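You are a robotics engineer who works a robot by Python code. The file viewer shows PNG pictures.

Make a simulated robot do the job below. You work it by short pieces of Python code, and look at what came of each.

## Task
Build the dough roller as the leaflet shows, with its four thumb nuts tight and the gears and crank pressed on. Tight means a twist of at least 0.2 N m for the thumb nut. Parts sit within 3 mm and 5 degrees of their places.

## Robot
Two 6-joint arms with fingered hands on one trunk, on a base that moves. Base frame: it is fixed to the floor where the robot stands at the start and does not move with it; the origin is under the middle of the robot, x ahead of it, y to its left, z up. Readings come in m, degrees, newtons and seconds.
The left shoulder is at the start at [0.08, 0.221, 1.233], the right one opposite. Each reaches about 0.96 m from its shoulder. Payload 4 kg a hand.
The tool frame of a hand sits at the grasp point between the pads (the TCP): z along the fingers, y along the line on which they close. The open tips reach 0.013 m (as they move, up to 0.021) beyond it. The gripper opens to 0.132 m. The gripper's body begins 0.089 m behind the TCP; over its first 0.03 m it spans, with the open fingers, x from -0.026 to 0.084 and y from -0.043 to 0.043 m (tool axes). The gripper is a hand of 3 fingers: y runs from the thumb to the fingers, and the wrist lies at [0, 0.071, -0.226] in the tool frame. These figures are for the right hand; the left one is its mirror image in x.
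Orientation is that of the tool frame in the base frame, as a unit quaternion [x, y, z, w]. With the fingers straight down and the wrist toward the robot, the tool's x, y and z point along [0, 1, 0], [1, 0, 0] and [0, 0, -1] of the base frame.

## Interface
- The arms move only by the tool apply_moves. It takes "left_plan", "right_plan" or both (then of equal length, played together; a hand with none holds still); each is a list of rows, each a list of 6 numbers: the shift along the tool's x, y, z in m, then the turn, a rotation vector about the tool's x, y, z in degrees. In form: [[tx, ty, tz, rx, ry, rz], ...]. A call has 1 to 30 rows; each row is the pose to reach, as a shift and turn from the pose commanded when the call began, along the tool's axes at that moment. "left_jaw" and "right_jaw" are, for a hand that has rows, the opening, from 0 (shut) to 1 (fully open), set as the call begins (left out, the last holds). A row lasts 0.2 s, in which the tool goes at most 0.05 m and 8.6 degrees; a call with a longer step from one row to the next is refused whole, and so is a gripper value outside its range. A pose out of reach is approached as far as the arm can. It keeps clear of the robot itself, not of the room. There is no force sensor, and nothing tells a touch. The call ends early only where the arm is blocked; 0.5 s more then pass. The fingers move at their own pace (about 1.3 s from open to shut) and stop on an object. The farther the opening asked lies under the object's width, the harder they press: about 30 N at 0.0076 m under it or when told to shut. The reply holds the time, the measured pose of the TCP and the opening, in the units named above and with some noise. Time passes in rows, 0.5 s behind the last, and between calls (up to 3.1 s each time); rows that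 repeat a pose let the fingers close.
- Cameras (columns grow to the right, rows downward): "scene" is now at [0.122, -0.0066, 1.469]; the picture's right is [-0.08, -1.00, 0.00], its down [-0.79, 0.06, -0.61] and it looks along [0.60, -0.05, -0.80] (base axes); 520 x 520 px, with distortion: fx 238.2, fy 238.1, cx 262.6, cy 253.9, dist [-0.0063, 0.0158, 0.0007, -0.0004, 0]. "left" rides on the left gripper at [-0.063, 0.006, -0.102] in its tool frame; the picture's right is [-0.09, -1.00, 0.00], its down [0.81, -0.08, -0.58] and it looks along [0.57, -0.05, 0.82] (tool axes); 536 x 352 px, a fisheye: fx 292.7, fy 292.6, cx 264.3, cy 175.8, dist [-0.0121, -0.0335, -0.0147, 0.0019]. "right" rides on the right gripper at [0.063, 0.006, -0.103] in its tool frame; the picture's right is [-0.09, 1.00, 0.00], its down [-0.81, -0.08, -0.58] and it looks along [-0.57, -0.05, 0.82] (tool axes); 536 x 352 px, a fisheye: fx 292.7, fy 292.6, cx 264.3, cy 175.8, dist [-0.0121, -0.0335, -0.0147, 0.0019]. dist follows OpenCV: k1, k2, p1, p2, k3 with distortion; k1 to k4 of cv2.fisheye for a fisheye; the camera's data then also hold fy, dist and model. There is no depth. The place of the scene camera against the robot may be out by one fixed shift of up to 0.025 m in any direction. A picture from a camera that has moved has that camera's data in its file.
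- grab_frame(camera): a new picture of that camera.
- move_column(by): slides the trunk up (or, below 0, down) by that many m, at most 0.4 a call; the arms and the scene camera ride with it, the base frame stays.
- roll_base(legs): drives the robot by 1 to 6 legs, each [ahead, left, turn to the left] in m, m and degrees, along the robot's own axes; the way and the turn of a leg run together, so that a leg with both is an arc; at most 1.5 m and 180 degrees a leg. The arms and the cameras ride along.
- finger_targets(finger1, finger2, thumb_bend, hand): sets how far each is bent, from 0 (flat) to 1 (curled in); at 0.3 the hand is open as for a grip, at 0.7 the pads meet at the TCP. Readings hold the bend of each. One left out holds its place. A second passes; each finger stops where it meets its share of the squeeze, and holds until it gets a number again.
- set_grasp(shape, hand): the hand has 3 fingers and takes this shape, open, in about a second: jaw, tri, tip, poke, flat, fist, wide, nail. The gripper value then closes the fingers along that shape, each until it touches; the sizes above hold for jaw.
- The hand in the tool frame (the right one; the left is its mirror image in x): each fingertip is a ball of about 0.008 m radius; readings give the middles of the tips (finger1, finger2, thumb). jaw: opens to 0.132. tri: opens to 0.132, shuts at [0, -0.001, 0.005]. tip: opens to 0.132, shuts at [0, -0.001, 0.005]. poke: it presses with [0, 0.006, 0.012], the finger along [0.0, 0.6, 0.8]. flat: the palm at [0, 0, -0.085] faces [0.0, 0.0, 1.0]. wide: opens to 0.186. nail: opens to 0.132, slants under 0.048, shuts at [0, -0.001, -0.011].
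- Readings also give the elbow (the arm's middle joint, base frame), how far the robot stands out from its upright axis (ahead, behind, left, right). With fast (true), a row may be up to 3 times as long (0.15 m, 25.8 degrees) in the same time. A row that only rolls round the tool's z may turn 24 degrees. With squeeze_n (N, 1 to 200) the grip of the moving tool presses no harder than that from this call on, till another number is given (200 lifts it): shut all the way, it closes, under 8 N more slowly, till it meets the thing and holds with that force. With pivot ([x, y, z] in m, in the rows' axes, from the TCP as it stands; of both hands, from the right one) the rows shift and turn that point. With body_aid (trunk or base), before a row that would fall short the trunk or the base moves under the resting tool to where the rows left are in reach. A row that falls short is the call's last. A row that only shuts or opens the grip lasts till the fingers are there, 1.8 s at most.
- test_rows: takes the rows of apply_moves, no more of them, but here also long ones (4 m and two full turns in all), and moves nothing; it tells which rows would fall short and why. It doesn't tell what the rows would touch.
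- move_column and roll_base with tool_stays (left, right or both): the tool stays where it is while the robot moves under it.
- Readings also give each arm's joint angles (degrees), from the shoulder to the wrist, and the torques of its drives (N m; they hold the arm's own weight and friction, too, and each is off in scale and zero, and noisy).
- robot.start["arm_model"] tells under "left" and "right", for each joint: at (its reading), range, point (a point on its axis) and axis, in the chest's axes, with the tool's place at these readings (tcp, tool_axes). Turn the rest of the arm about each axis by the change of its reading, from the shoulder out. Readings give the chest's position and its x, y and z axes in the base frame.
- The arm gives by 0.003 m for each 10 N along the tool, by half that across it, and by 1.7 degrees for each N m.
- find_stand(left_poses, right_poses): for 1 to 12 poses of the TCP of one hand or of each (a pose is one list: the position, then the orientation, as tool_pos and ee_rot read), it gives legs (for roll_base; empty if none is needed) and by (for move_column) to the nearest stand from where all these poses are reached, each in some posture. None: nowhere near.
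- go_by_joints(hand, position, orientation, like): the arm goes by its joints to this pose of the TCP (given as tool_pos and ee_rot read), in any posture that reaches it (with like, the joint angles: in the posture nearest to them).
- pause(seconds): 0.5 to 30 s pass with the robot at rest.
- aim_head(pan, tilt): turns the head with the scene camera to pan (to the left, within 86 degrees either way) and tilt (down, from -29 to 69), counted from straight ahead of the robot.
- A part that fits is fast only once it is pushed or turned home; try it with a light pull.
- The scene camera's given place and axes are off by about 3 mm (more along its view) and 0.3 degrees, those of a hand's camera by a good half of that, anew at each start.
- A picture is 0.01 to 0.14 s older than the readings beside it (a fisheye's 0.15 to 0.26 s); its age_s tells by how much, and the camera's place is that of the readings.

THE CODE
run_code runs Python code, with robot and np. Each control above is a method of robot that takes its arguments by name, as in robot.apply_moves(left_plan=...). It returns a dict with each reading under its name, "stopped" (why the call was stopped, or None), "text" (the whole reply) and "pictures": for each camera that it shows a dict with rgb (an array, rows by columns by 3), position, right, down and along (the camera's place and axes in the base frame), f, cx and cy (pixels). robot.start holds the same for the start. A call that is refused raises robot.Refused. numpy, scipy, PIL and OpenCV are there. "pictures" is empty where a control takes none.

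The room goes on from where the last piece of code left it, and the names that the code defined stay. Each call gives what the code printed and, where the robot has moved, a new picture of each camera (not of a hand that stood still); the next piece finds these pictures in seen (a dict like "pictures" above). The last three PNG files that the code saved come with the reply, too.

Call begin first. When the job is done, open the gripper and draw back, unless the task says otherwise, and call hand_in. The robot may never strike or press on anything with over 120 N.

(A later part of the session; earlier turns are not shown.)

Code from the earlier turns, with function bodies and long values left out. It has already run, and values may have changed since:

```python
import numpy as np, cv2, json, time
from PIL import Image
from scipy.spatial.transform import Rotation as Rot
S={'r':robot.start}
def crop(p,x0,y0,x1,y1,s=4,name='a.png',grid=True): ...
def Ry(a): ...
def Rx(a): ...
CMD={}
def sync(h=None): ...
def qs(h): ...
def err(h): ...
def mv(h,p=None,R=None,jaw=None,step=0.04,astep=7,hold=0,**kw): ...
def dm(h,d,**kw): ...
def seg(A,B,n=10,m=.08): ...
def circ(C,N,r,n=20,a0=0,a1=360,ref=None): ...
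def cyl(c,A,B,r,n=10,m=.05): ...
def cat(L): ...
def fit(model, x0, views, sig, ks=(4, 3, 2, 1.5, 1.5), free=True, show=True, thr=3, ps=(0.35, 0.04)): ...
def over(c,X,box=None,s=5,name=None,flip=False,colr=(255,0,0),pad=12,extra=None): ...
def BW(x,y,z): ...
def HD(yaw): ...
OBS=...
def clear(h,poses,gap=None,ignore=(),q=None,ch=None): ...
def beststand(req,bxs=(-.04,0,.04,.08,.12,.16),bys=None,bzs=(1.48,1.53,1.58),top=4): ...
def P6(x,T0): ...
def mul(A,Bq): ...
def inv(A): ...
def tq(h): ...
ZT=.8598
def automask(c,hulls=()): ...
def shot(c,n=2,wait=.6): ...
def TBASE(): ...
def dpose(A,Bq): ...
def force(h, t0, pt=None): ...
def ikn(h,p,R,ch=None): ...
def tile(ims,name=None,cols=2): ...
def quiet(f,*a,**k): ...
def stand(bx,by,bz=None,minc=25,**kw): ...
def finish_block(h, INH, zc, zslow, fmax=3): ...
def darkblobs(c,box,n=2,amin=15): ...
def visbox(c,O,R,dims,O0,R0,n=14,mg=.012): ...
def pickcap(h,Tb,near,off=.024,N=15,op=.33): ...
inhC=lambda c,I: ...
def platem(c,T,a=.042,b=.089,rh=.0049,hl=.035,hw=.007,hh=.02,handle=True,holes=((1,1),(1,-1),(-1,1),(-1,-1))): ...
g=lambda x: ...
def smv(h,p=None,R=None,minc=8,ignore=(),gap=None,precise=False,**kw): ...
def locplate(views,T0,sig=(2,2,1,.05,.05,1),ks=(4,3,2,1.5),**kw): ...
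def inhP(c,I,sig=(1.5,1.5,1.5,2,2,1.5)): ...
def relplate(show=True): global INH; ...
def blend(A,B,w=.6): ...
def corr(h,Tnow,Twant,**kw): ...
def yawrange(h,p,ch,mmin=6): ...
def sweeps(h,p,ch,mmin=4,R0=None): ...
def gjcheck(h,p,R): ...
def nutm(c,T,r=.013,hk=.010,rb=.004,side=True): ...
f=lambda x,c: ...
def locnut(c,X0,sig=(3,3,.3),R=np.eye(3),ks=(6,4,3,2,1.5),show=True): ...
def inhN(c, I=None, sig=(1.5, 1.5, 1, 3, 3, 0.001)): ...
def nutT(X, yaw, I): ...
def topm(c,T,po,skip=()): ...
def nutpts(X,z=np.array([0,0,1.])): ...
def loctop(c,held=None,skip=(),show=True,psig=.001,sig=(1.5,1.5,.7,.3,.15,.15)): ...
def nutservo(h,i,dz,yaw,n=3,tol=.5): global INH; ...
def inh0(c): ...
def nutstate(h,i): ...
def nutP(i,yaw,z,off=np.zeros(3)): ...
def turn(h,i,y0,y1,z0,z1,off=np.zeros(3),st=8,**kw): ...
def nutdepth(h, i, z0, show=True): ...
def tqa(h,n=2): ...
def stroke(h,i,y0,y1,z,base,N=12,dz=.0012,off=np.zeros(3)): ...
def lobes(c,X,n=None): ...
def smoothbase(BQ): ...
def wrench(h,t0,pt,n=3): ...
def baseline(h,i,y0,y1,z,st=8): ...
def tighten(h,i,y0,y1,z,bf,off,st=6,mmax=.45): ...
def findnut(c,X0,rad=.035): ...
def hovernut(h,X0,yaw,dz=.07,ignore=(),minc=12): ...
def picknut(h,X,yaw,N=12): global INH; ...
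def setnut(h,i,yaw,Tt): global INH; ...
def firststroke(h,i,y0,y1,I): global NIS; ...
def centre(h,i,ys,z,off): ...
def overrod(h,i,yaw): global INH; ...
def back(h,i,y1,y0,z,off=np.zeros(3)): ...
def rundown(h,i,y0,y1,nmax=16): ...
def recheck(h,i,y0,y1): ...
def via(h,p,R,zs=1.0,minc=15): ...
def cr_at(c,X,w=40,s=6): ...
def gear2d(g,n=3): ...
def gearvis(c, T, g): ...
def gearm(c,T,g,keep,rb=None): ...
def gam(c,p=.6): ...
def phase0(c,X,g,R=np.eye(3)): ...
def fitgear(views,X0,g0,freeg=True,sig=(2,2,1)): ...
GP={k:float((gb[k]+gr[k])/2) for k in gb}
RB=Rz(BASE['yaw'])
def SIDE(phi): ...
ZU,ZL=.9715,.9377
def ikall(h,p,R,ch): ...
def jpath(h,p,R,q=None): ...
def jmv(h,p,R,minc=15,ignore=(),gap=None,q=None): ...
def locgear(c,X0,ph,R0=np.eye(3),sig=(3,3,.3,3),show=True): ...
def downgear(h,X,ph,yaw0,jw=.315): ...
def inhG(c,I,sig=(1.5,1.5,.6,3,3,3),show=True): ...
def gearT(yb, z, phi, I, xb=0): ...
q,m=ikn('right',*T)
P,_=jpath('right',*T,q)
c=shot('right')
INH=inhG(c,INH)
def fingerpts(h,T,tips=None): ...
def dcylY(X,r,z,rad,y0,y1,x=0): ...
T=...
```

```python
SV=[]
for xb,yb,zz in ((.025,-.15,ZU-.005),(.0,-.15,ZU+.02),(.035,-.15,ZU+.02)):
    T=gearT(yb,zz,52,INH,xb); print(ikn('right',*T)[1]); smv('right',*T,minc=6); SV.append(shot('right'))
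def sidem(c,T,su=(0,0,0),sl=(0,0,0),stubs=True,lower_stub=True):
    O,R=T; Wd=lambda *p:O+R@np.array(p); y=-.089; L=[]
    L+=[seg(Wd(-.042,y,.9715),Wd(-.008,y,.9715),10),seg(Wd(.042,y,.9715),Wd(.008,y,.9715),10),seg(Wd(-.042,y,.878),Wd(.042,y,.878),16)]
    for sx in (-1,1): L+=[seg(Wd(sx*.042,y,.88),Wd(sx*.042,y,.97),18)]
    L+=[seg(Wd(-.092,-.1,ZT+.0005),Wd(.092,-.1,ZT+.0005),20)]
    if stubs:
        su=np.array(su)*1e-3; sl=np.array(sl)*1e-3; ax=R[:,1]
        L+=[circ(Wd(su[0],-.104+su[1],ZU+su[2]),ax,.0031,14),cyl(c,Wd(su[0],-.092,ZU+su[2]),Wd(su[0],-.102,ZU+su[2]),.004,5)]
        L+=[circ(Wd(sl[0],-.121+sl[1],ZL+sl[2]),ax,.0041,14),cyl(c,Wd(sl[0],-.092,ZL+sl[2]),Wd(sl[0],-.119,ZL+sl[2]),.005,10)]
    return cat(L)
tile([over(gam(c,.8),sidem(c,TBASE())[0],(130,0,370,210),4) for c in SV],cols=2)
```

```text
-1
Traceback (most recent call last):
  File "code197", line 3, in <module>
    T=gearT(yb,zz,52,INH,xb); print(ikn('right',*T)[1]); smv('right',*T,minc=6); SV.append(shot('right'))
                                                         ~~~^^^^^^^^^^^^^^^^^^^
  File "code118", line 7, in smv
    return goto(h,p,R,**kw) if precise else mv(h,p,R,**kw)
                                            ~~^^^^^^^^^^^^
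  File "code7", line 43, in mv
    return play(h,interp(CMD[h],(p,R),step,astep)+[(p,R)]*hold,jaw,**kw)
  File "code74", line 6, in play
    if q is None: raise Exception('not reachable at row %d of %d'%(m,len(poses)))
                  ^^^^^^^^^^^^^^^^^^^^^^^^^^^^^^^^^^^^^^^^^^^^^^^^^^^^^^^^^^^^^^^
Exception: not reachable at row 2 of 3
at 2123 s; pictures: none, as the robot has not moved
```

```python
def LSIDE(phi,tilt=0):
    # left hand pointing along -y, tipped down by tilt; phi: roll of tool y from +x toward up
    y=np.array([np.cos(np.radians(phi)),0,np.sin(np.radians(phi))]); z=np.array([0,-1.,0]); return RB@Rx(tilt)@np.stack([np.cross(y,z),y,z],1)
print(LSIDE(90,30)[:,2])
for phi in (52,128):
    beststand([('right',[gearT(-.103,ZU,phi,INH),gearT(-.17,ZU,phi,INH,.02),gearT(-.17,ZL,phi,INH,.02)])],bxs=(.05,.1,.13,.16,.2),bys=(-.72,-.68),bzs=(1.48,1.52,1.55,1.575),top=3)
ch=(np.array([.14,-.72,1.575]),np.eye(3))
for tilt in (0,20,40,60):
    print(tilt,[(phi,round(ikn('left',BW(0,.102,.975),LSIDE(phi,tilt),ch)[1])) for phi in range(0,181,30)])
print(qs('left'))
```

```text
[ 0.0328 -0.8654 -0.5   ]
(13, 0.13, -0.72, 1.575, [17, 13, 17])
(11, 0.1, -0.72, 1.55, [15, 11, 20])
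(11, 0.16, -0.72, 1.575, [16, 11, 18])
(32, 0.1, -0.72, 1.48, [37, 38, 32])
(31, 0.05, -0.72, 1.48, [43, 37, 31])
(29, 0.1, -0.68, 1.48, [38, 34, 29])
0 [(0, -1), (30, -1), (60, 4), (90, 16), (120, 19), (150, -1), (180, 24)]
20 [(0, -1), (30, -1), (60, 2), (90, 18), (120, 26), (150, -1), (180, 23)]
40 [(0, -1), (30, -1), (60, 2), (90, 19), (120, 26), (150, 1), (180, 20)]
60 [(0, -1), (30, -1), (60, 1), (90, 19), (120, 19), (150, 12), (180, 13)]
[  40.3   -2.8    0.   132.6  -29.9  -90.4 -115.5]
at 2123 s; pictures: none, as the robot has not moved
```

```python
stand(.132,-.715,1.575,minc=15); sync()
SV=[]
for xb,yb,zz in ((.03,-.15,ZU-.005),(.0,-.15,ZU+.022),(.03,-.15,ZU+.022)):
    T=gearT(yb,zz,54,INH,xb); print(ikn('right',*T)[1]); smv('right',*T,minc=6); SV.append(shot('right'))
def sidem(c,T,su=(0,0,0),sl=(0,0,0),stubs=(1,1)):
    O,R=T; Wd=lambda *p:O+R@np.array(p); y=-.089; L=[]
    L+=[seg(Wd(-.042,y,.9715),Wd(-.008,y,.9715),10),seg(Wd(.042,y,.9715),Wd(.008,y,.9715),10),seg(Wd(-.042,y,.878),Wd(.042,y,.878),16)]
    for sx in (-1,1): L+=[seg(Wd(sx*.042,y,.88),Wd(sx*.042,y,.97),18)]
    L+=[seg(Wd(-.092,-.1,ZT+.0005),Wd(.092,-.1,ZT+.0005),20)]
    su=np.array(su)*1e-3; sl=np.array(sl)*1e-3; ax=R[:,1]
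    if stubs[0]: L+=[circ(Wd(su[0],-.104+su[1],ZU+su[2]),ax,.0031,14),cyl(c,Wd(su[0],-.092,ZU+su[2]),Wd(su[0],-.102,ZU+su[2]),.004,5)]
    if stubs[1]: L+=[circ(Wd(sl[0],-.121+sl[1],ZL+sl[2]),ax,.0041,14),cyl(c,Wd(sl[0],-.092,ZL+sl[2]),Wd(sl[0],-.119,ZL+sl[2]),.005,10)]
    return cat(L)
tile([over(gam(c,.8),sidem(c,TBASE())[0],(130,0,370,210),4) for c in SV],cols=2)
```

```text
ride [(224, 'pumpR'), (19, 'ramp2')]
base [0.1276, -0.7136, 0.2] [0.1295, -0.7144, 1.5734] [1.0, 0.0001, -0.0001] [0.572, 0.29, 0.588, 0.325]
16.44731909171645
9.720209129401951
11.48963886425588
at 2130 s; pictures: scene, right, left, v098.png
```

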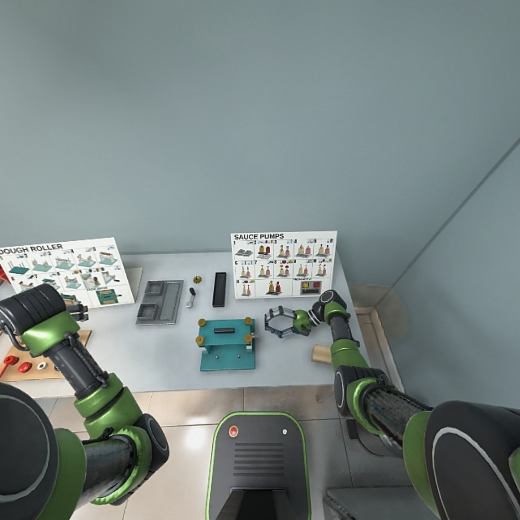

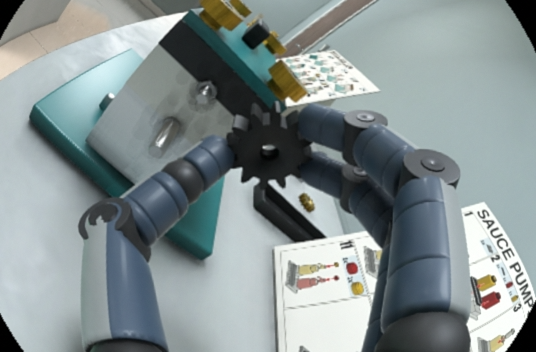

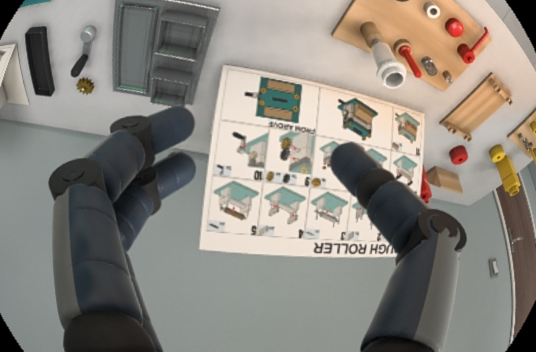

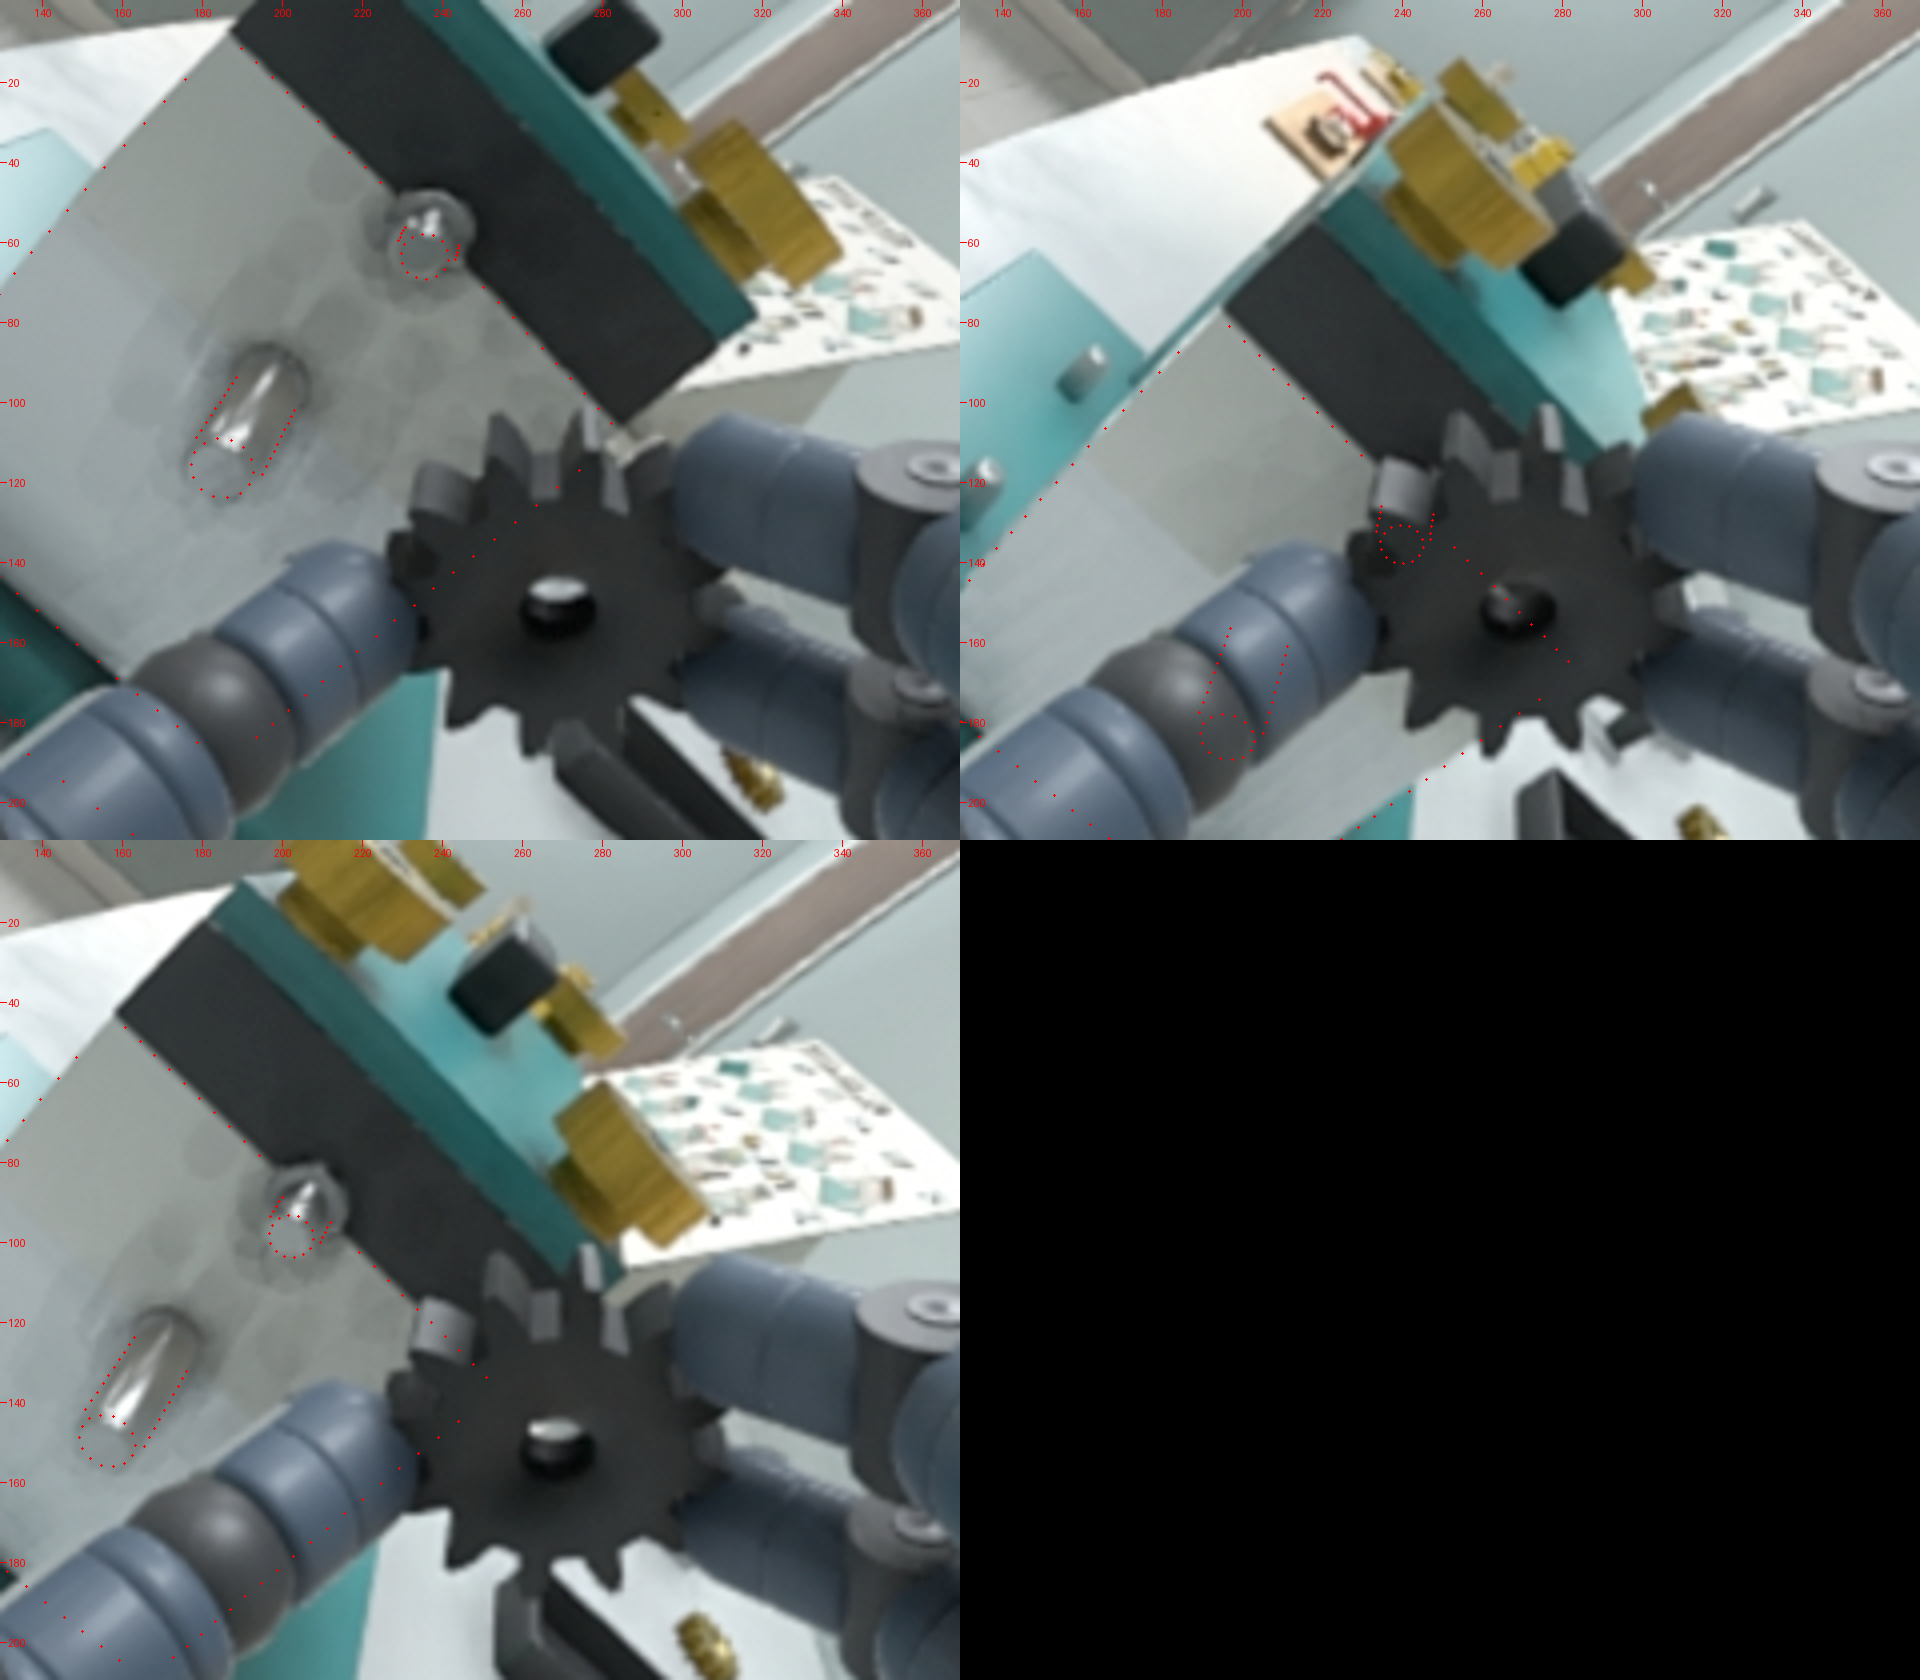

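```python
def gearpts(T): return np.vstack([circ(T[0]-T[1][:,2]*d,T[1][:,2],.021,16)[0] for d in (0,.012)])
def sidem(c,T,su=(0,0,0),sl=(0,0,0),stubs=(1,1),zc=0,zt=0):
    O,R=T; Wd=lambda *p:O+R@np.array(p); y=-.089; L=[]; z1=.972+zc*1e-3; z2=.992+zt*1e-3
    L+=[seg(Wd(-.042,y,z1),Wd(-.009,y,z1),12),seg(Wd(.042,y,z1),Wd(.009,y,z1),12),seg(Wd(-.042,y,.878),Wd(.042,y,.878),16)]
    L+=[seg(Wd(-.042,y,z2),Wd(.042,y,z2),14)]
    for sx in (-1,1): L+=[seg(Wd(sx*.042,y,.88),Wd(sx*.042,y,.97),18),seg(Wd(sx*.042,y,.973),Wd(sx*.042,y,.991),6)]
    L+=[seg(Wd(-.092,-.1,ZT+.0005),Wd(.092,-.1,ZT+.0005),14)]
    su=np.array(su)*1e-3; sl=np.array(sl)*1e-3; ax=R[:,1]
    if stubs[0]: 
        L+=[circ(Wd(su[0],-.104+su[1],ZU+su[2]),ax,.0031,14),cyl(c,Wd(su[0],-.092,ZU+su[2]),Wd(su[0],-.102,ZU+su[2]),.004,4)]
    if stubs[1]: L+=[circ(Wd(sl[0],-.121+sl[1],ZL+sl[2]),ax,.0041,14),cyl(c,Wd(sl[0],-.092,ZL+sl[2]),Wd(sl[0],-.119,ZL+sl[2]),.005,10)]
    return cat(L)
for c in SV: automask(c,[gearpts(mul(c['T'],INH))])
piv=BW(0,-.089,.96)
def gT(x):
    Rr=Rot.from_rotvec(np.radians(x[3:6])).as_matrix(); T0=TBASE(); return (piv+Rr@(T0[0]-piv)+np.array(x[:3])*1e-3,Rr@T0[1])
f=lambda x,c: sidem(c,gT(x),x[6:9],x[9:12],zc=x[12],zt=x[13])
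x=fit(f,[0]*14,SV,(1,1,1,.1,.1,.2)+(.7,1,.7)*2+(.5,.5),ks=(3,2,1.5,1.5),thr=1.5)
tile([over(gam(v,1),f(x,v)[0],(140,20,290,170),6) for v in (fit.views[0],fit.views[2])]+[crop(v,140,20,290,170,6,None) for v in (fit.views[0],fit.views[2])],cols=2)
```

```text
fit [-0.562   0.9993 -0.1419  0.045  -0.0381 -0.0208  0.0564 -0.0952 -0.4841  0.4644 -1.5085 -0.7806 -0.2401 -0.0233] 
 sd [0.2197 0.3292 0.3149 0.0934 0.065  0.1669 0.1797 0.7848 0.3163 0.1641 0.7011 0.4138 0.197  0.2269] med px 0.17 n 284/516
at 2130 s; pictures: v099.png
```

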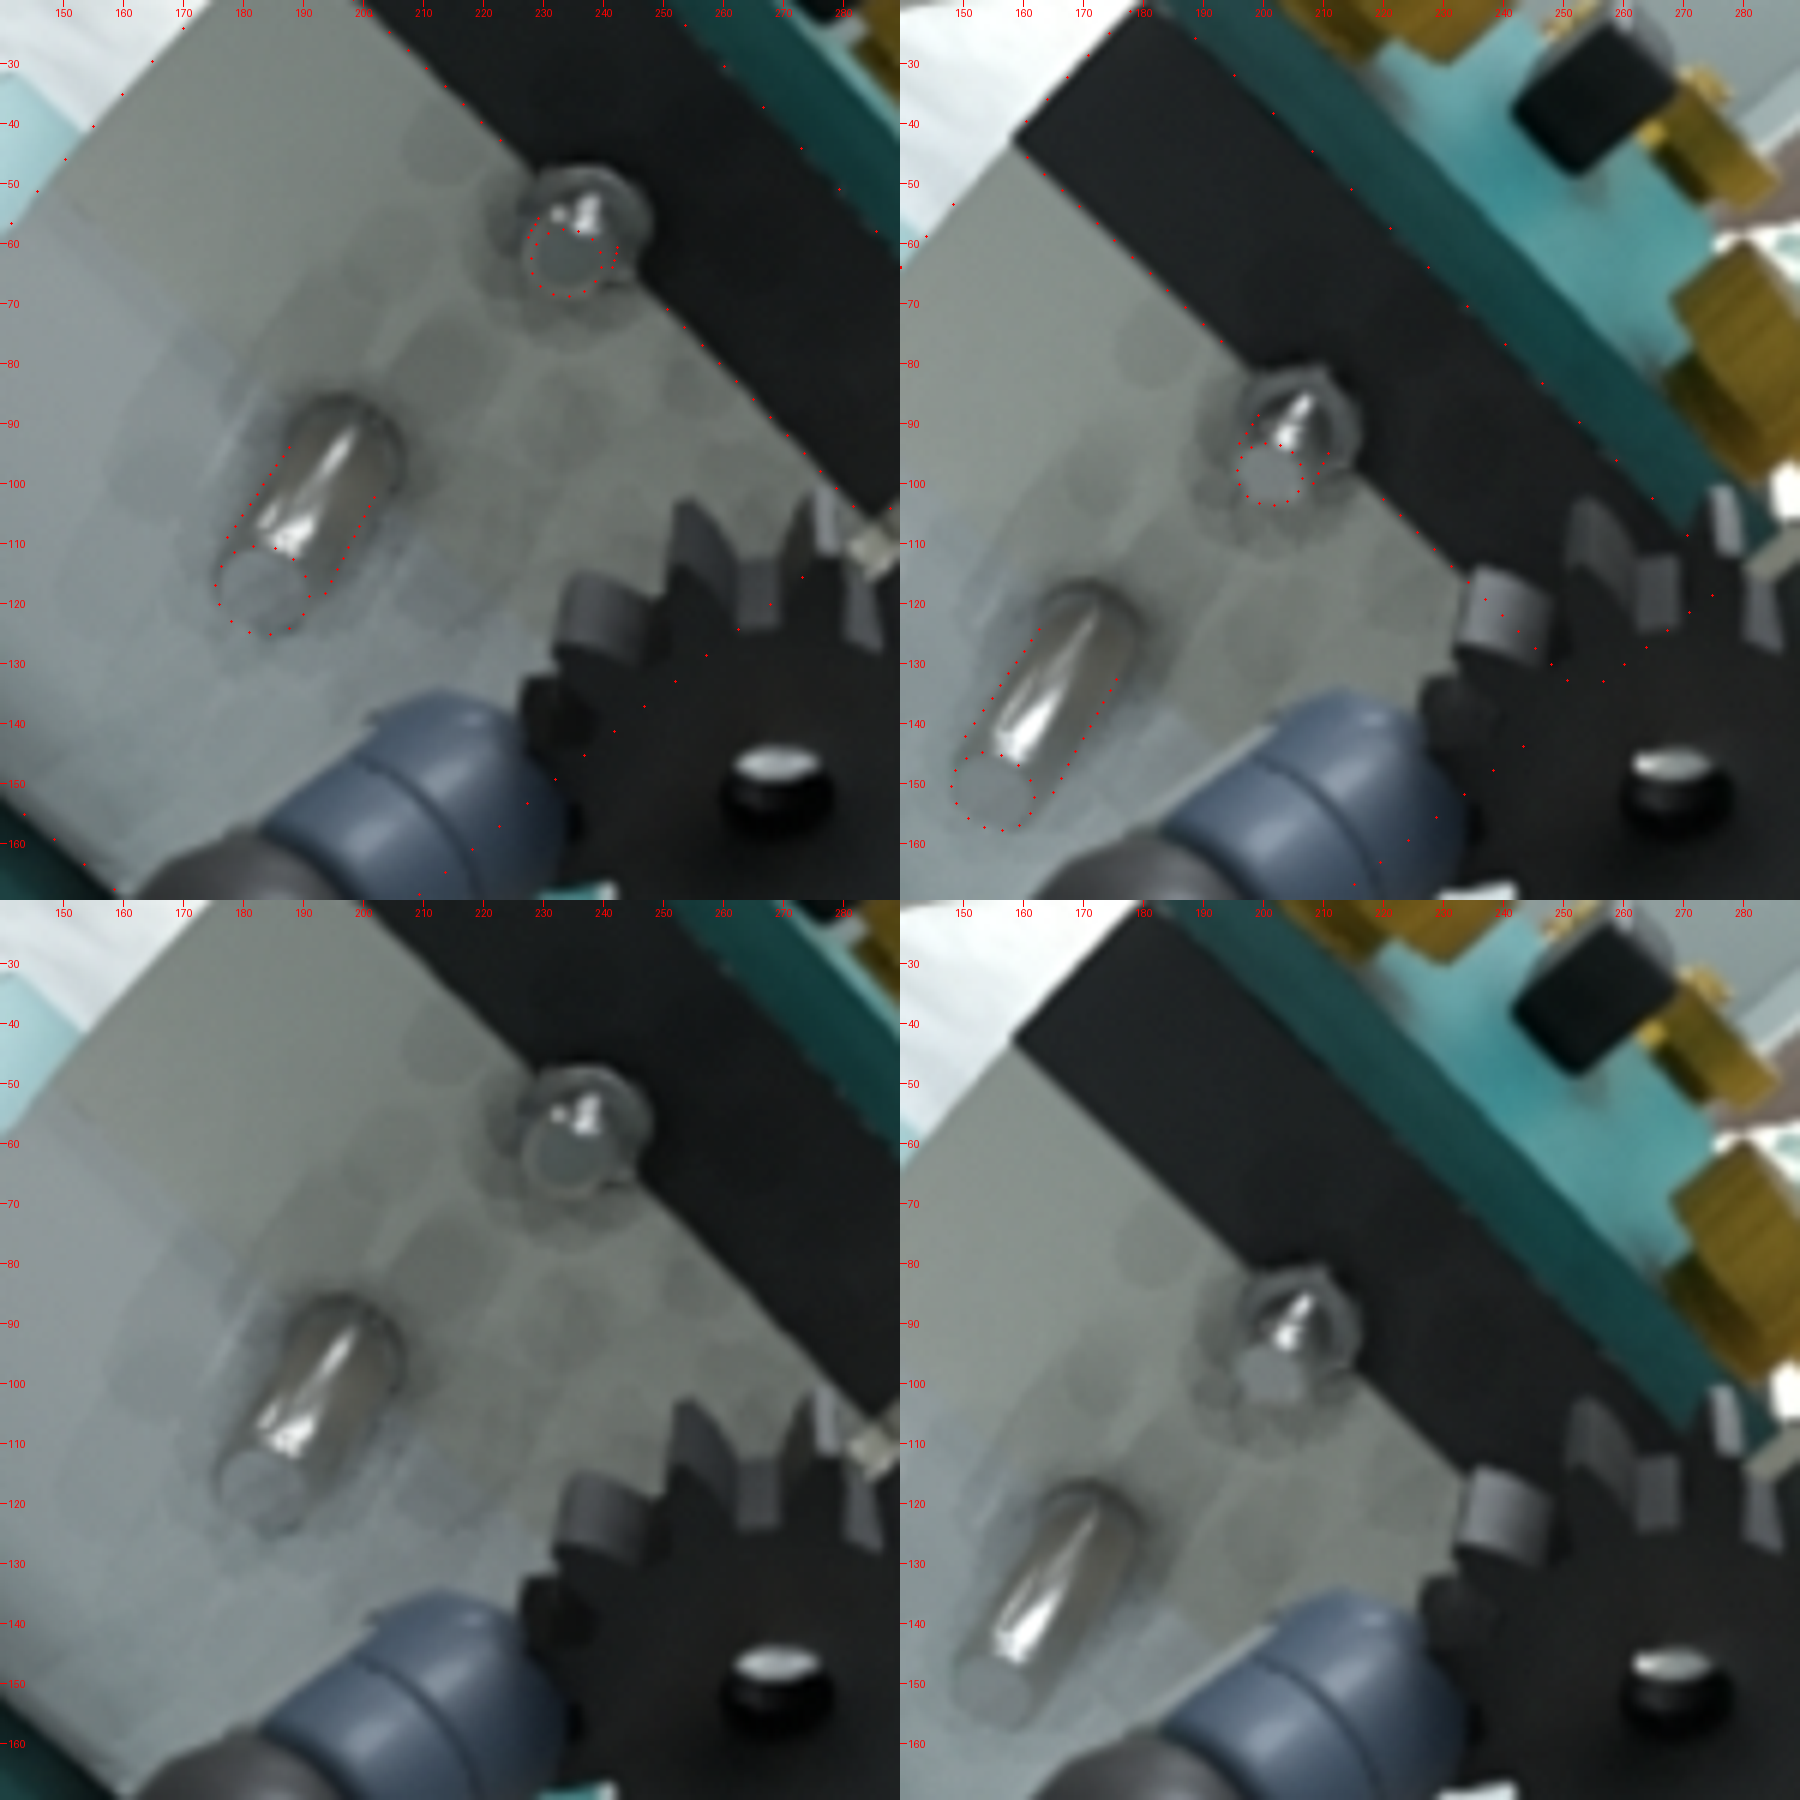

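```python
SU=np.array([.05,-.1,-.5]); SL=np.array([.45,-1.5,-.8]); SIDEX=[]
def locside(c,hulls=(),stubs=(0,1),show=True,sig=(1.5,1.2,1.5,.15,.15,.25)):
    automask(c,list(hulls)+SIDEX); f=lambda x,c: sidem(c,gT(x),SU,SL,stubs,zc=-.24)
    x=fit(f,[0]*6,[c],sig,ks=(4,3,2,1.5),free=False,show=show,thr=2); locside.x=x; locside.im=over(gam(c,.8),f(x,c)[0],(60,0,400,280),3)
    return mul(TBASE(),mul(inv(gT(x)),c['T']))
def inB(T): return (T[0]-BW(0,0,0))@RB
GI0=(np.array([.0005,.003,.0024]),INH[1].copy())
def gstate(h,zs,xs,stubs=(0,1),zsig=.3):
    global INH
    c=shot(h); INH=inhG(c,(np.r_[INH[0][:2],GI0[0][2]],INH[1]),sig=(1.5,1.5,1.5,2,2,2),show=False) if zsig is None else inhGz(c,zsig)
    Tt=locside(c,[gearpts(mul(c['T'],INH))],stubs,show=False); G=mul(Tt,INH); a=RB.T@G[1][:,2]; pin=inB((G[0]-G[1][:,2]*.0118,None))
    print('inner face x %.2f y %.2f dz %.2f'%((pin[0]-xs)*1e3,pin[1]*1e3,(pin[2]-zs)*1e3),'tilt',np.round(np.degrees(a[[0,2]]),1),'corr',dpose(Tt,c['T'])[0],'px %.2f'%fit.med)
    return c,Tt
def inhGz(c,zsig):
    # fit in tool axes, with a prior on the depth in the hand
    automask(c); I=(np.r_[INH[0][:2],GI0[0][2]],INH[1]); g=lambda x: mul(c['T'],P6(x,I)); K=gearvis(c,g(np.zeros(6)),GP); f=lambda x,c: gearm(c,g(x),GP,K)
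    x=fit(f,[0]*6,[c],(1.5,1.5,zsig,2,2,3),ks=(4,3,2,1.5),free=False,show=False); inhG.im=over(gam(c),f(x,c)[0],None,6,pad=20); I=P6(x,I)
    print('gear in hand',np.round(I[0]*1000,2),'axis deg',np.round(np.degrees(I[1][:2,2]),1),'phase %.1f'%(np.degrees(np.arctan2(I[1][1,0],I[1][0,0]))%30)); return I
zs,xs=ZU+SU[2]*1e-3,SU[0]*1e-3
smv('right',*gearT(-.145,zs,54,INH,xs),minc=6); c,Tt=gstate('right',zs,xs); CMD['right']=Tt
mv('right',*gearT(-.120,zs,54,INH,xs),step=.01); c,Tt=gstate('right',zs,xs)
tile([locside.im,inhG.im])
```

```text
gear in hand [0.37 2.71 2.4 ] axis deg [-0.5  0.8] phase 15.1
inner face x 0.49 y -135.03 dz -1.20 tilt [ 0.7 -0.8] corr [ 0.63 -0.2  -0.04] px 0.14
gear in hand [0.54 2.73 2.3 ] axis deg [0.3 0.9] phase 15.2
inner face x 0.71 y -108.95 dz 1.23 tilt [-1.   0.6] corr [0.51 0.33 0.12] px 0.19
at 2133 s; pictures: scene, right, v100.png
```

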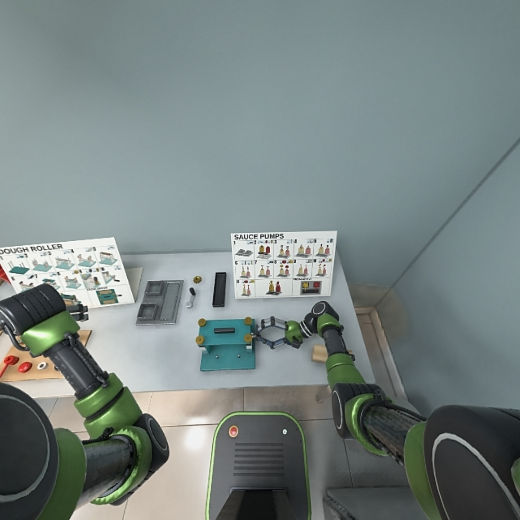

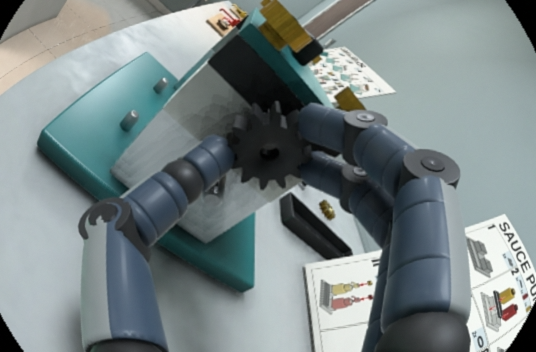

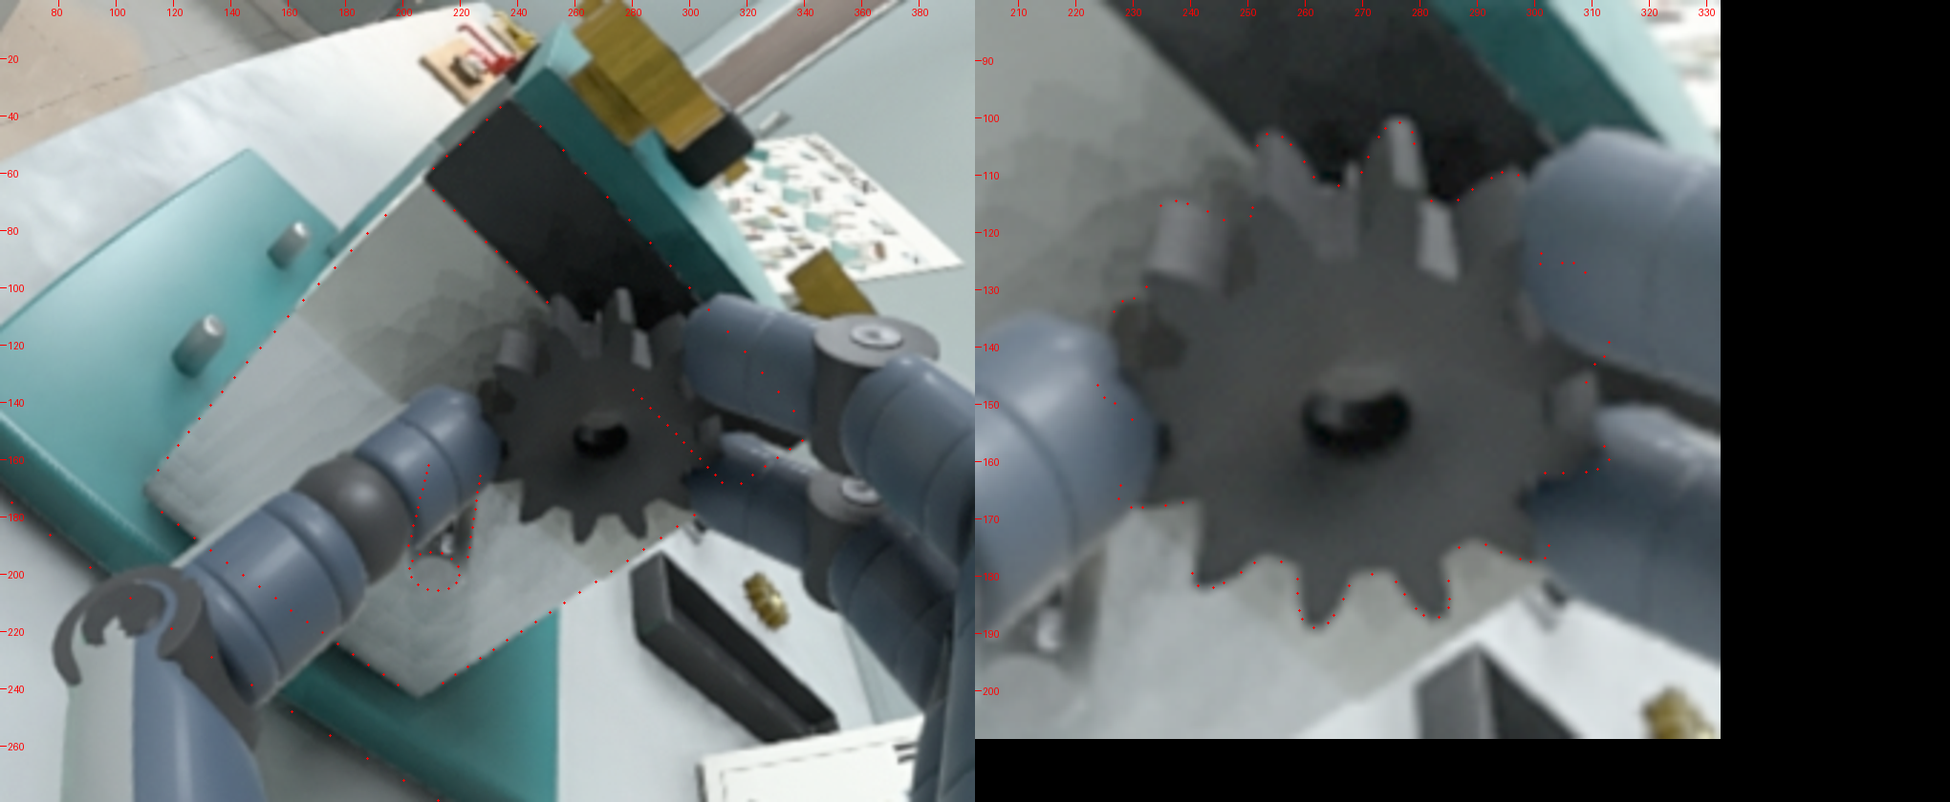

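```python
AY=RB@np.array([0,1.,0])
def blendcmd(h,Tt,g): CMD[h]=(CMD[h][0]+g*(Tt[0]-CMD[h][0]),CMD[h][1])
blendcmd('right',Tt,.55)
mv('right',*gearT(-.118,zs,54,INH,xs),step=.004); c,Tt=gstate('right',zs,xs)
t0=tq('right')
def push(h,steps,fmax,t0,state=None):
    for s in steps:
        dm(h,AY*s,step=.004); F=force(h,t0); Fb=RB.T@F[:3]; print('y %.1f'%(inB(CMD[h])[1]*1e3),'F(base)',np.round(Fb,1),'M',np.round(F[3:],2),'err',err(h)[0])
        if state: state()
        if -Fb[1]>fmax: print('contact'); return False
    return True
push('right',[.0015]*4,3,t0,lambda:quiet(gstate,'right',zs,xs))
tile([locside.im,inhG.im])
```

```text
gear in hand [0.39 2.71 2.32] axis deg [0.8 0.8] phase 15.7
inner face x 0.79 y -106.69 dz -0.22 tilt [-0.8  0.2] corr [ 0.5  -0.07 -0.18] px 0.28
y -118.7 F(base) [-0.   0.3 -0.1] M [-0.    0.01  0.03] err [-0.9 -1.1 -0.3]
gear in hand [0.78 2.15 2.46] axis deg [ 0.4 -0.9] phase 16.4
inner face x 0.11 y -105.29 dz 0.35 tilt [-1.4 -1.4] corr [1.03 0.11 0.52] px 0.27
y -117.2 F(base) [-0.3 -1.7  0.1] M [0.   0.02 0.05] err [-0.3 -1.   1.1]
gear in hand [0.79 1.96 2.43] axis deg [ 0.6 -1.7] phase 16.0
inner face x 0.14 y -104.14 dz 0.61 tilt [-2. -2.] corr [ 0.75 -0.13 -0.62] px 0.24
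y -115.7 F(base) [-0.7 -2.   0.2] M [-0.01  0.    0.05] err [-0.5  0.3 -0.1]
gear in hand [0.81 1.86 2.42] axis deg [ 0.2 -2.3] phase 15.8
inner face x -0.07 y -101.73 dz 0.99 tilt [-2.1 -2.7] corr [ 1.1  -0.58  0.47] px 0.29
y -114.2 F(base) [-1.  -1.5  1. ] M [-0.    0.   -0.03] err [-0.3 -0.3  1.8]
gear in hand [0.78 1.96 2.47] axis deg [-0.7 -2.7] phase 15.7
inner face x -0.03 y -100.40 dz 0.83 tilt [-1.7 -3.6] corr [ 0.35 -0.78 -0.33] px 0.31
at 2139 s; pictures: scene, right, v101.png
```

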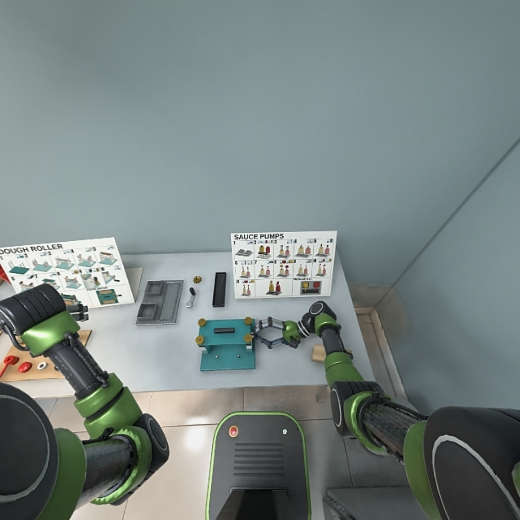

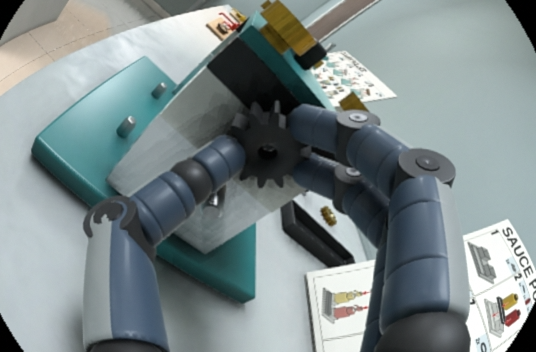

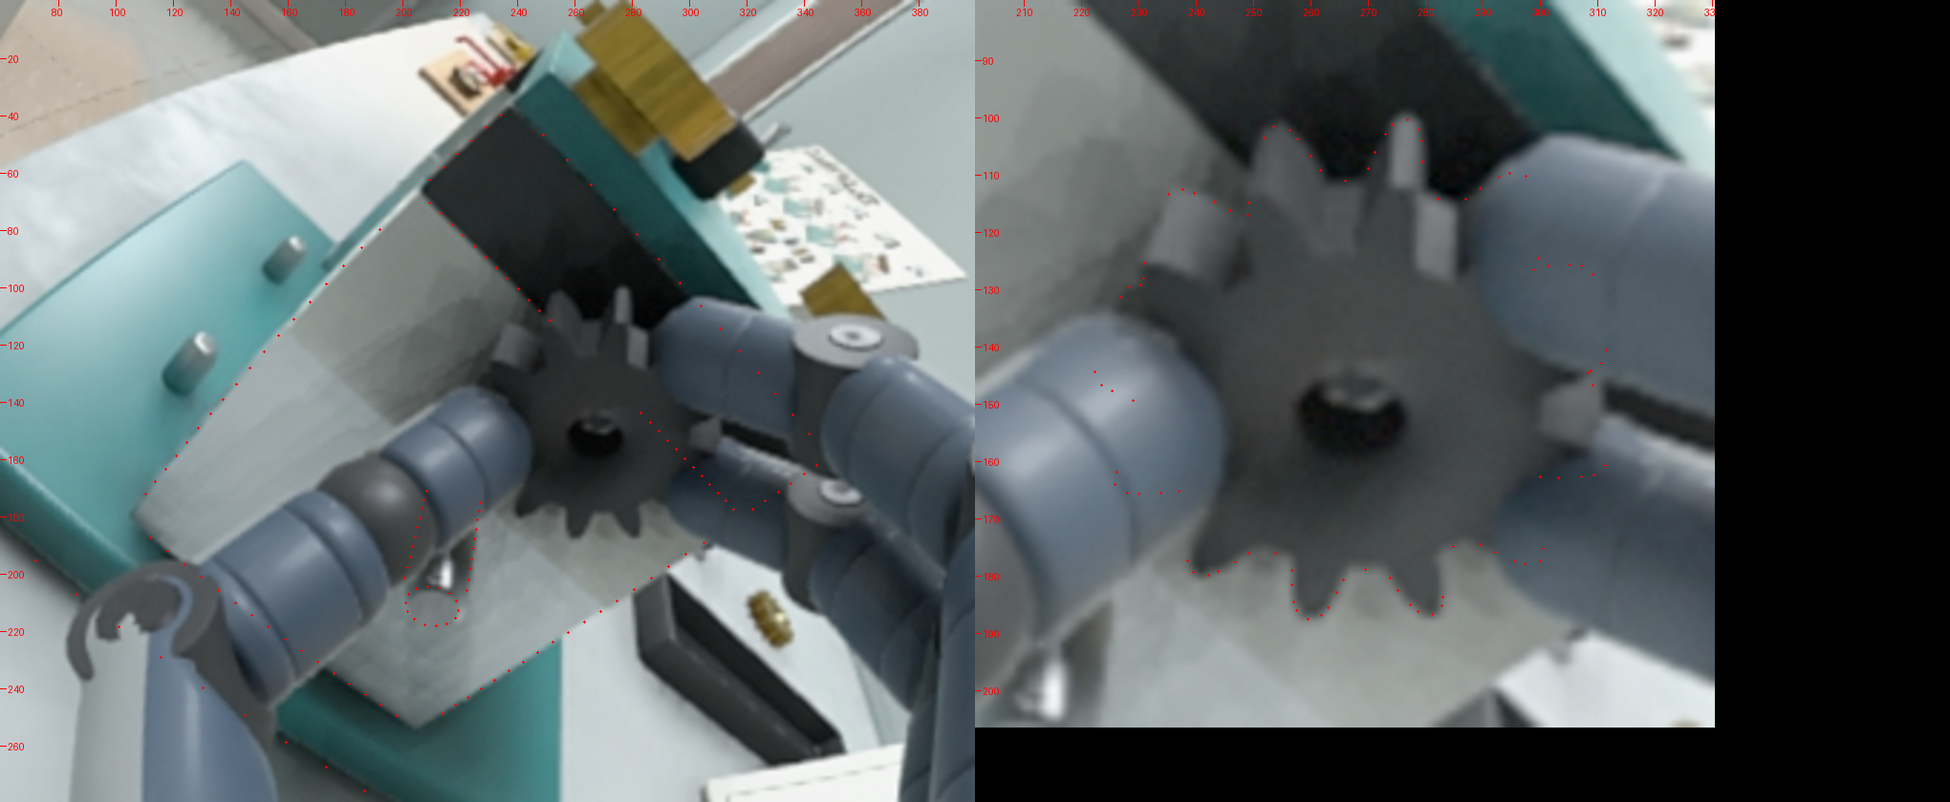

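```python
print(S['r']['right_fingertips'],S['r']['right_finger_gap']); print(S['r']['text'][:1500])
c=shot('right'); I=inhGz(c,2.); tile([inhG.im,crop(gam(c),240,125,300,180,12,None)])
```

```text
[[0.0116, 0.019, 0.0049], [-0.0121, 0.0189, 0.0041], [0.0008, -0.017, 0.0035]] 0.0245
time_s: 2138.9
left_tool_pos: [0.511, -0.1906, 1.1851]
left_ee_rot: [0.967, 0.144, 0.203, -0.053]
left_finger_gap: 0.0596
left_shape: jaw
left_bend: [0.52, 0.52, 0.52]
left_fingertips: [[-0.0126, 0.0372, 0.005], [0.012, 0.0383, 0.0048], [-0.0008, -0.0391, 0.0045]]
left_joint angles: [40.2, -2.8, 0.0, 132.6, -29.9, -90.4, -115.5]
left_joint torques: [0.2, 7.8, 0.13, 7.14, -0.27, 0.53, 0.09]
left_elbow: [0.2276, -0.4789, 1.1979]
right_tool_pos: [0.5433, -0.7153, 0.9701]
right_ee_rot: [0.207, 0.67, 0.675, -0.231]
right_finger_gap: 0.0245
right_shape: jaw
right_bend: [0.64, 0.64, 0.64]
right_fingertips: [[0.0116, 0.019, 0.0049], [-0.0121, 0.0189, 0.0041], [0.0008, -0.017, 0.0035]]
right_joint angles: [0.8, 8.2, 0.0, 55.5, 49.9, -98.4, -84.2]
right_joint torques: [0.45, 8.63, 0.21, 4.69, 0.5, -0.3, -0.09]
right_elbow: [0.3, -0.9363, 1.207]
trunk travel left (down, up): [-0.827, 0.013]
robot x, y, heading: [0.1277, -0.7137, 0.2]
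stands out: [0.524, 0.29, 0.588, 0.293]
chest position: [0.1317, -0.7132, 1.5743]
chest axes: [[1.0, 0.0001, -0.0015], [-0.0001, 1.0, -0.0003], [0.0015, 0.0003, 1.0]]
head pan, tilt: [0.0, 52.1]
gear in hand [0.69 1.96 2.6 ] axis deg [-0.9 -2.7] phase 15.7
at 2140 s; pictures: scene, v102.png
```

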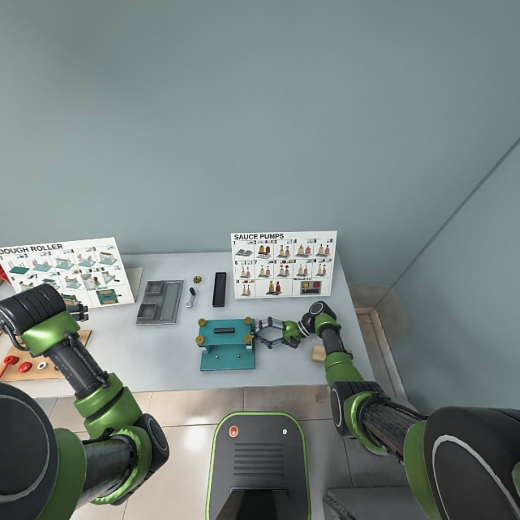

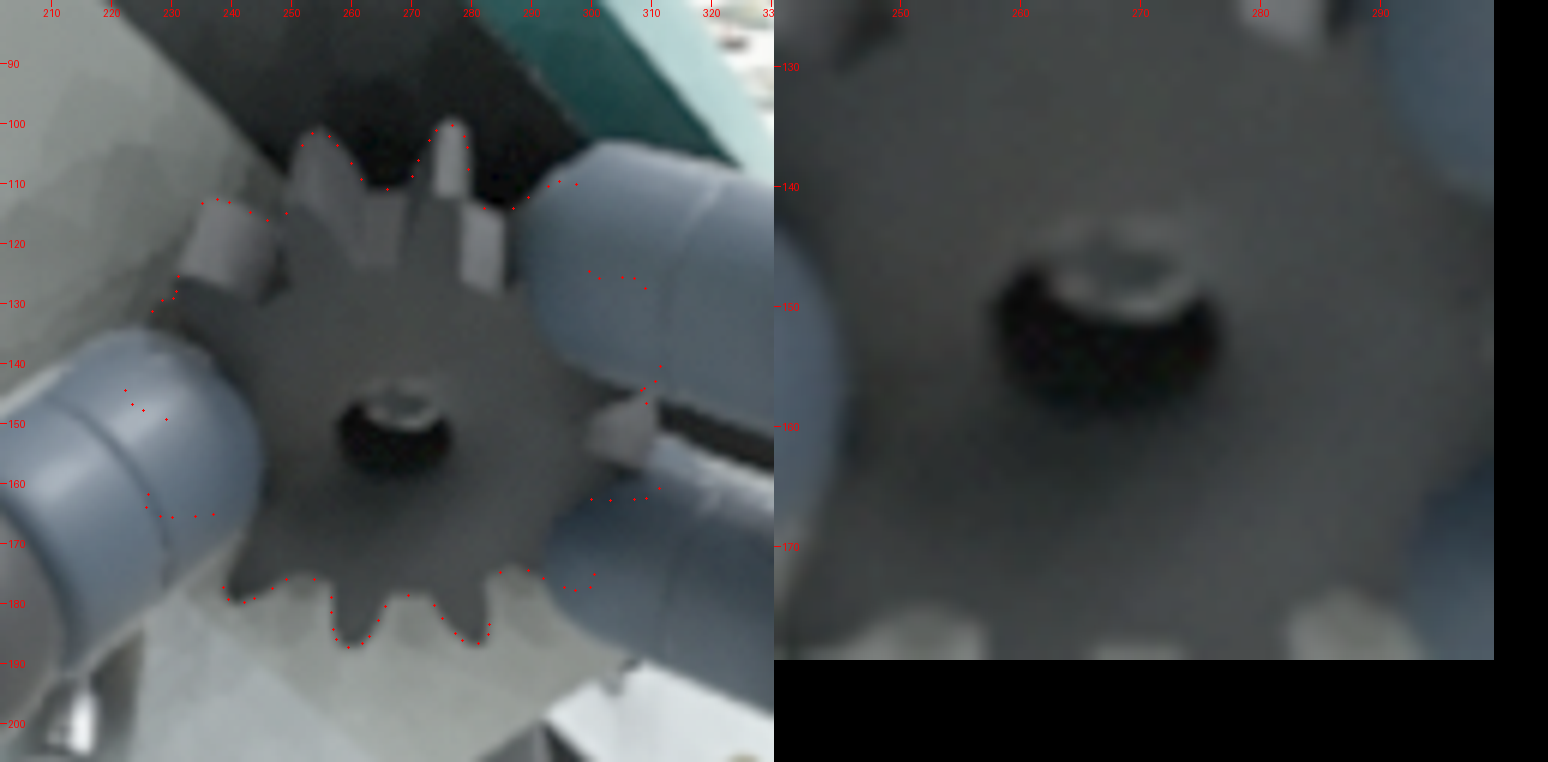

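```python
push('right',[.0015]*8,6,t0,lambda:quiet(gstate,'right',zs,xs))
print(S['r']['right_fingertips'])
tile([locside.im,inhG.im])
```

```text
y -112.7 F(base) [-0.4 -1.2  1.3] M [ 0.02  0.01 -0.03] err [ 0.3 -0.2  1.7]
gear in hand [0.86 1.89 2.48] axis deg [-1.1 -3.4] phase 15.6
inner face x -0.25 y -98.95 dz 1.00 tilt [-1.9 -4.4] corr [0.06 0.06 0.04] px 0.34
y -111.2 F(base) [-0.2 -1.2  0.7] M [-0.02  0.03  0.09] err [0.2 0.6 1.5]
gear in hand [0.74 1.74 2.43] axis deg [-1.  -3.8] phase 15.5
inner face x -0.19 y -97.89 dz 1.24 tilt [-2.2 -4.5] corr [ 0.31 -0.84 -0.06] px 0.36
y -109.7 F(base) [-0.4 -0.8  1.1] M [-0.07  0.06 -0.  ] err [-1.2 -0.7  0.7]
gear in hand [0.8  1.75 2.46] axis deg [-1.  -4.2] phase 15.2
inner face x -0.43 y -96.87 dz 1.41 tilt [-2.3 -4.9] corr [0.3  0.07 0.62] px 0.26
y -108.2 F(base) [-0.4 -2.1  1.7] M [-0.05  0.03  0.  ] err [-0.4 -0.9  1.3]
gear in hand [0.69 1.69 2.39] axis deg [-0.9 -4.6] phase 15.0
inner face x -0.13 y -95.58 dz 1.24 tilt [-2.9 -5.1] corr [-0.08 -0.36 -0.34] px 0.35
y -106.7 F(base) [-0.3 -3.9  1.5] M [-0.06  0.02 -0.01] err [ 0.6 -1.5  1.6]
gear in hand [0.59 1.79 2.41] axis deg [-1.  -4.4] phase 14.9
inner face x 0.05 y -94.68 dz 1.25 tilt [-2.6 -5. ] corr [-0.35 -0.11 -0.59] px 0.30
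y -105.2 F(base) [ 0.  -5.1  0.1] M [-0.05  0.    0.11] err [ 0.6 -1.9  0.7]
gear in hand [0.54 1.7  2.34] axis deg [-0.7 -4.2] phase 14.8
inner face x 0.15 y -93.23 dz 1.12 tilt [-2.9 -4.7] corr [-0.37  0.04  0.2 ] px 0.32
y -103.7 F(base) [ 0.2 -5.7 -0.5] M [-0.06  0.01  0.1 ] err [-0.8 -1.9  1.6]
gear in hand [0.32 2.02 2.38] axis deg [-0.9 -2.9] phase 14.5
inner face x -0.10 y -92.23 dz 0.94 tilt [-1.7 -3.5] corr [ 0.36  0.25 -0.32] px 0.38
y -102.2 F(base) [-0.2 -8.1 -0.7] M [-0.08  0.03  0.13] err [-0.8 -3.1  1.6]
gear in hand [0.28 2.23 2.32] axis deg [-0.1 -2.1] phase 14.8
inner face x -0.10 y -92.06 dz 0.83 tilt [-1.9 -2.4] corr [ 0.26  0.16 -0.27] px 0.31
contact
[[0.0128, 0.0188, 0.0042], [-0.0121, 0.0189, 0.0041], [-0.0002, -0.0158, 0.0022]]
at 2149 s; pictures: scene, right, v103.png
```

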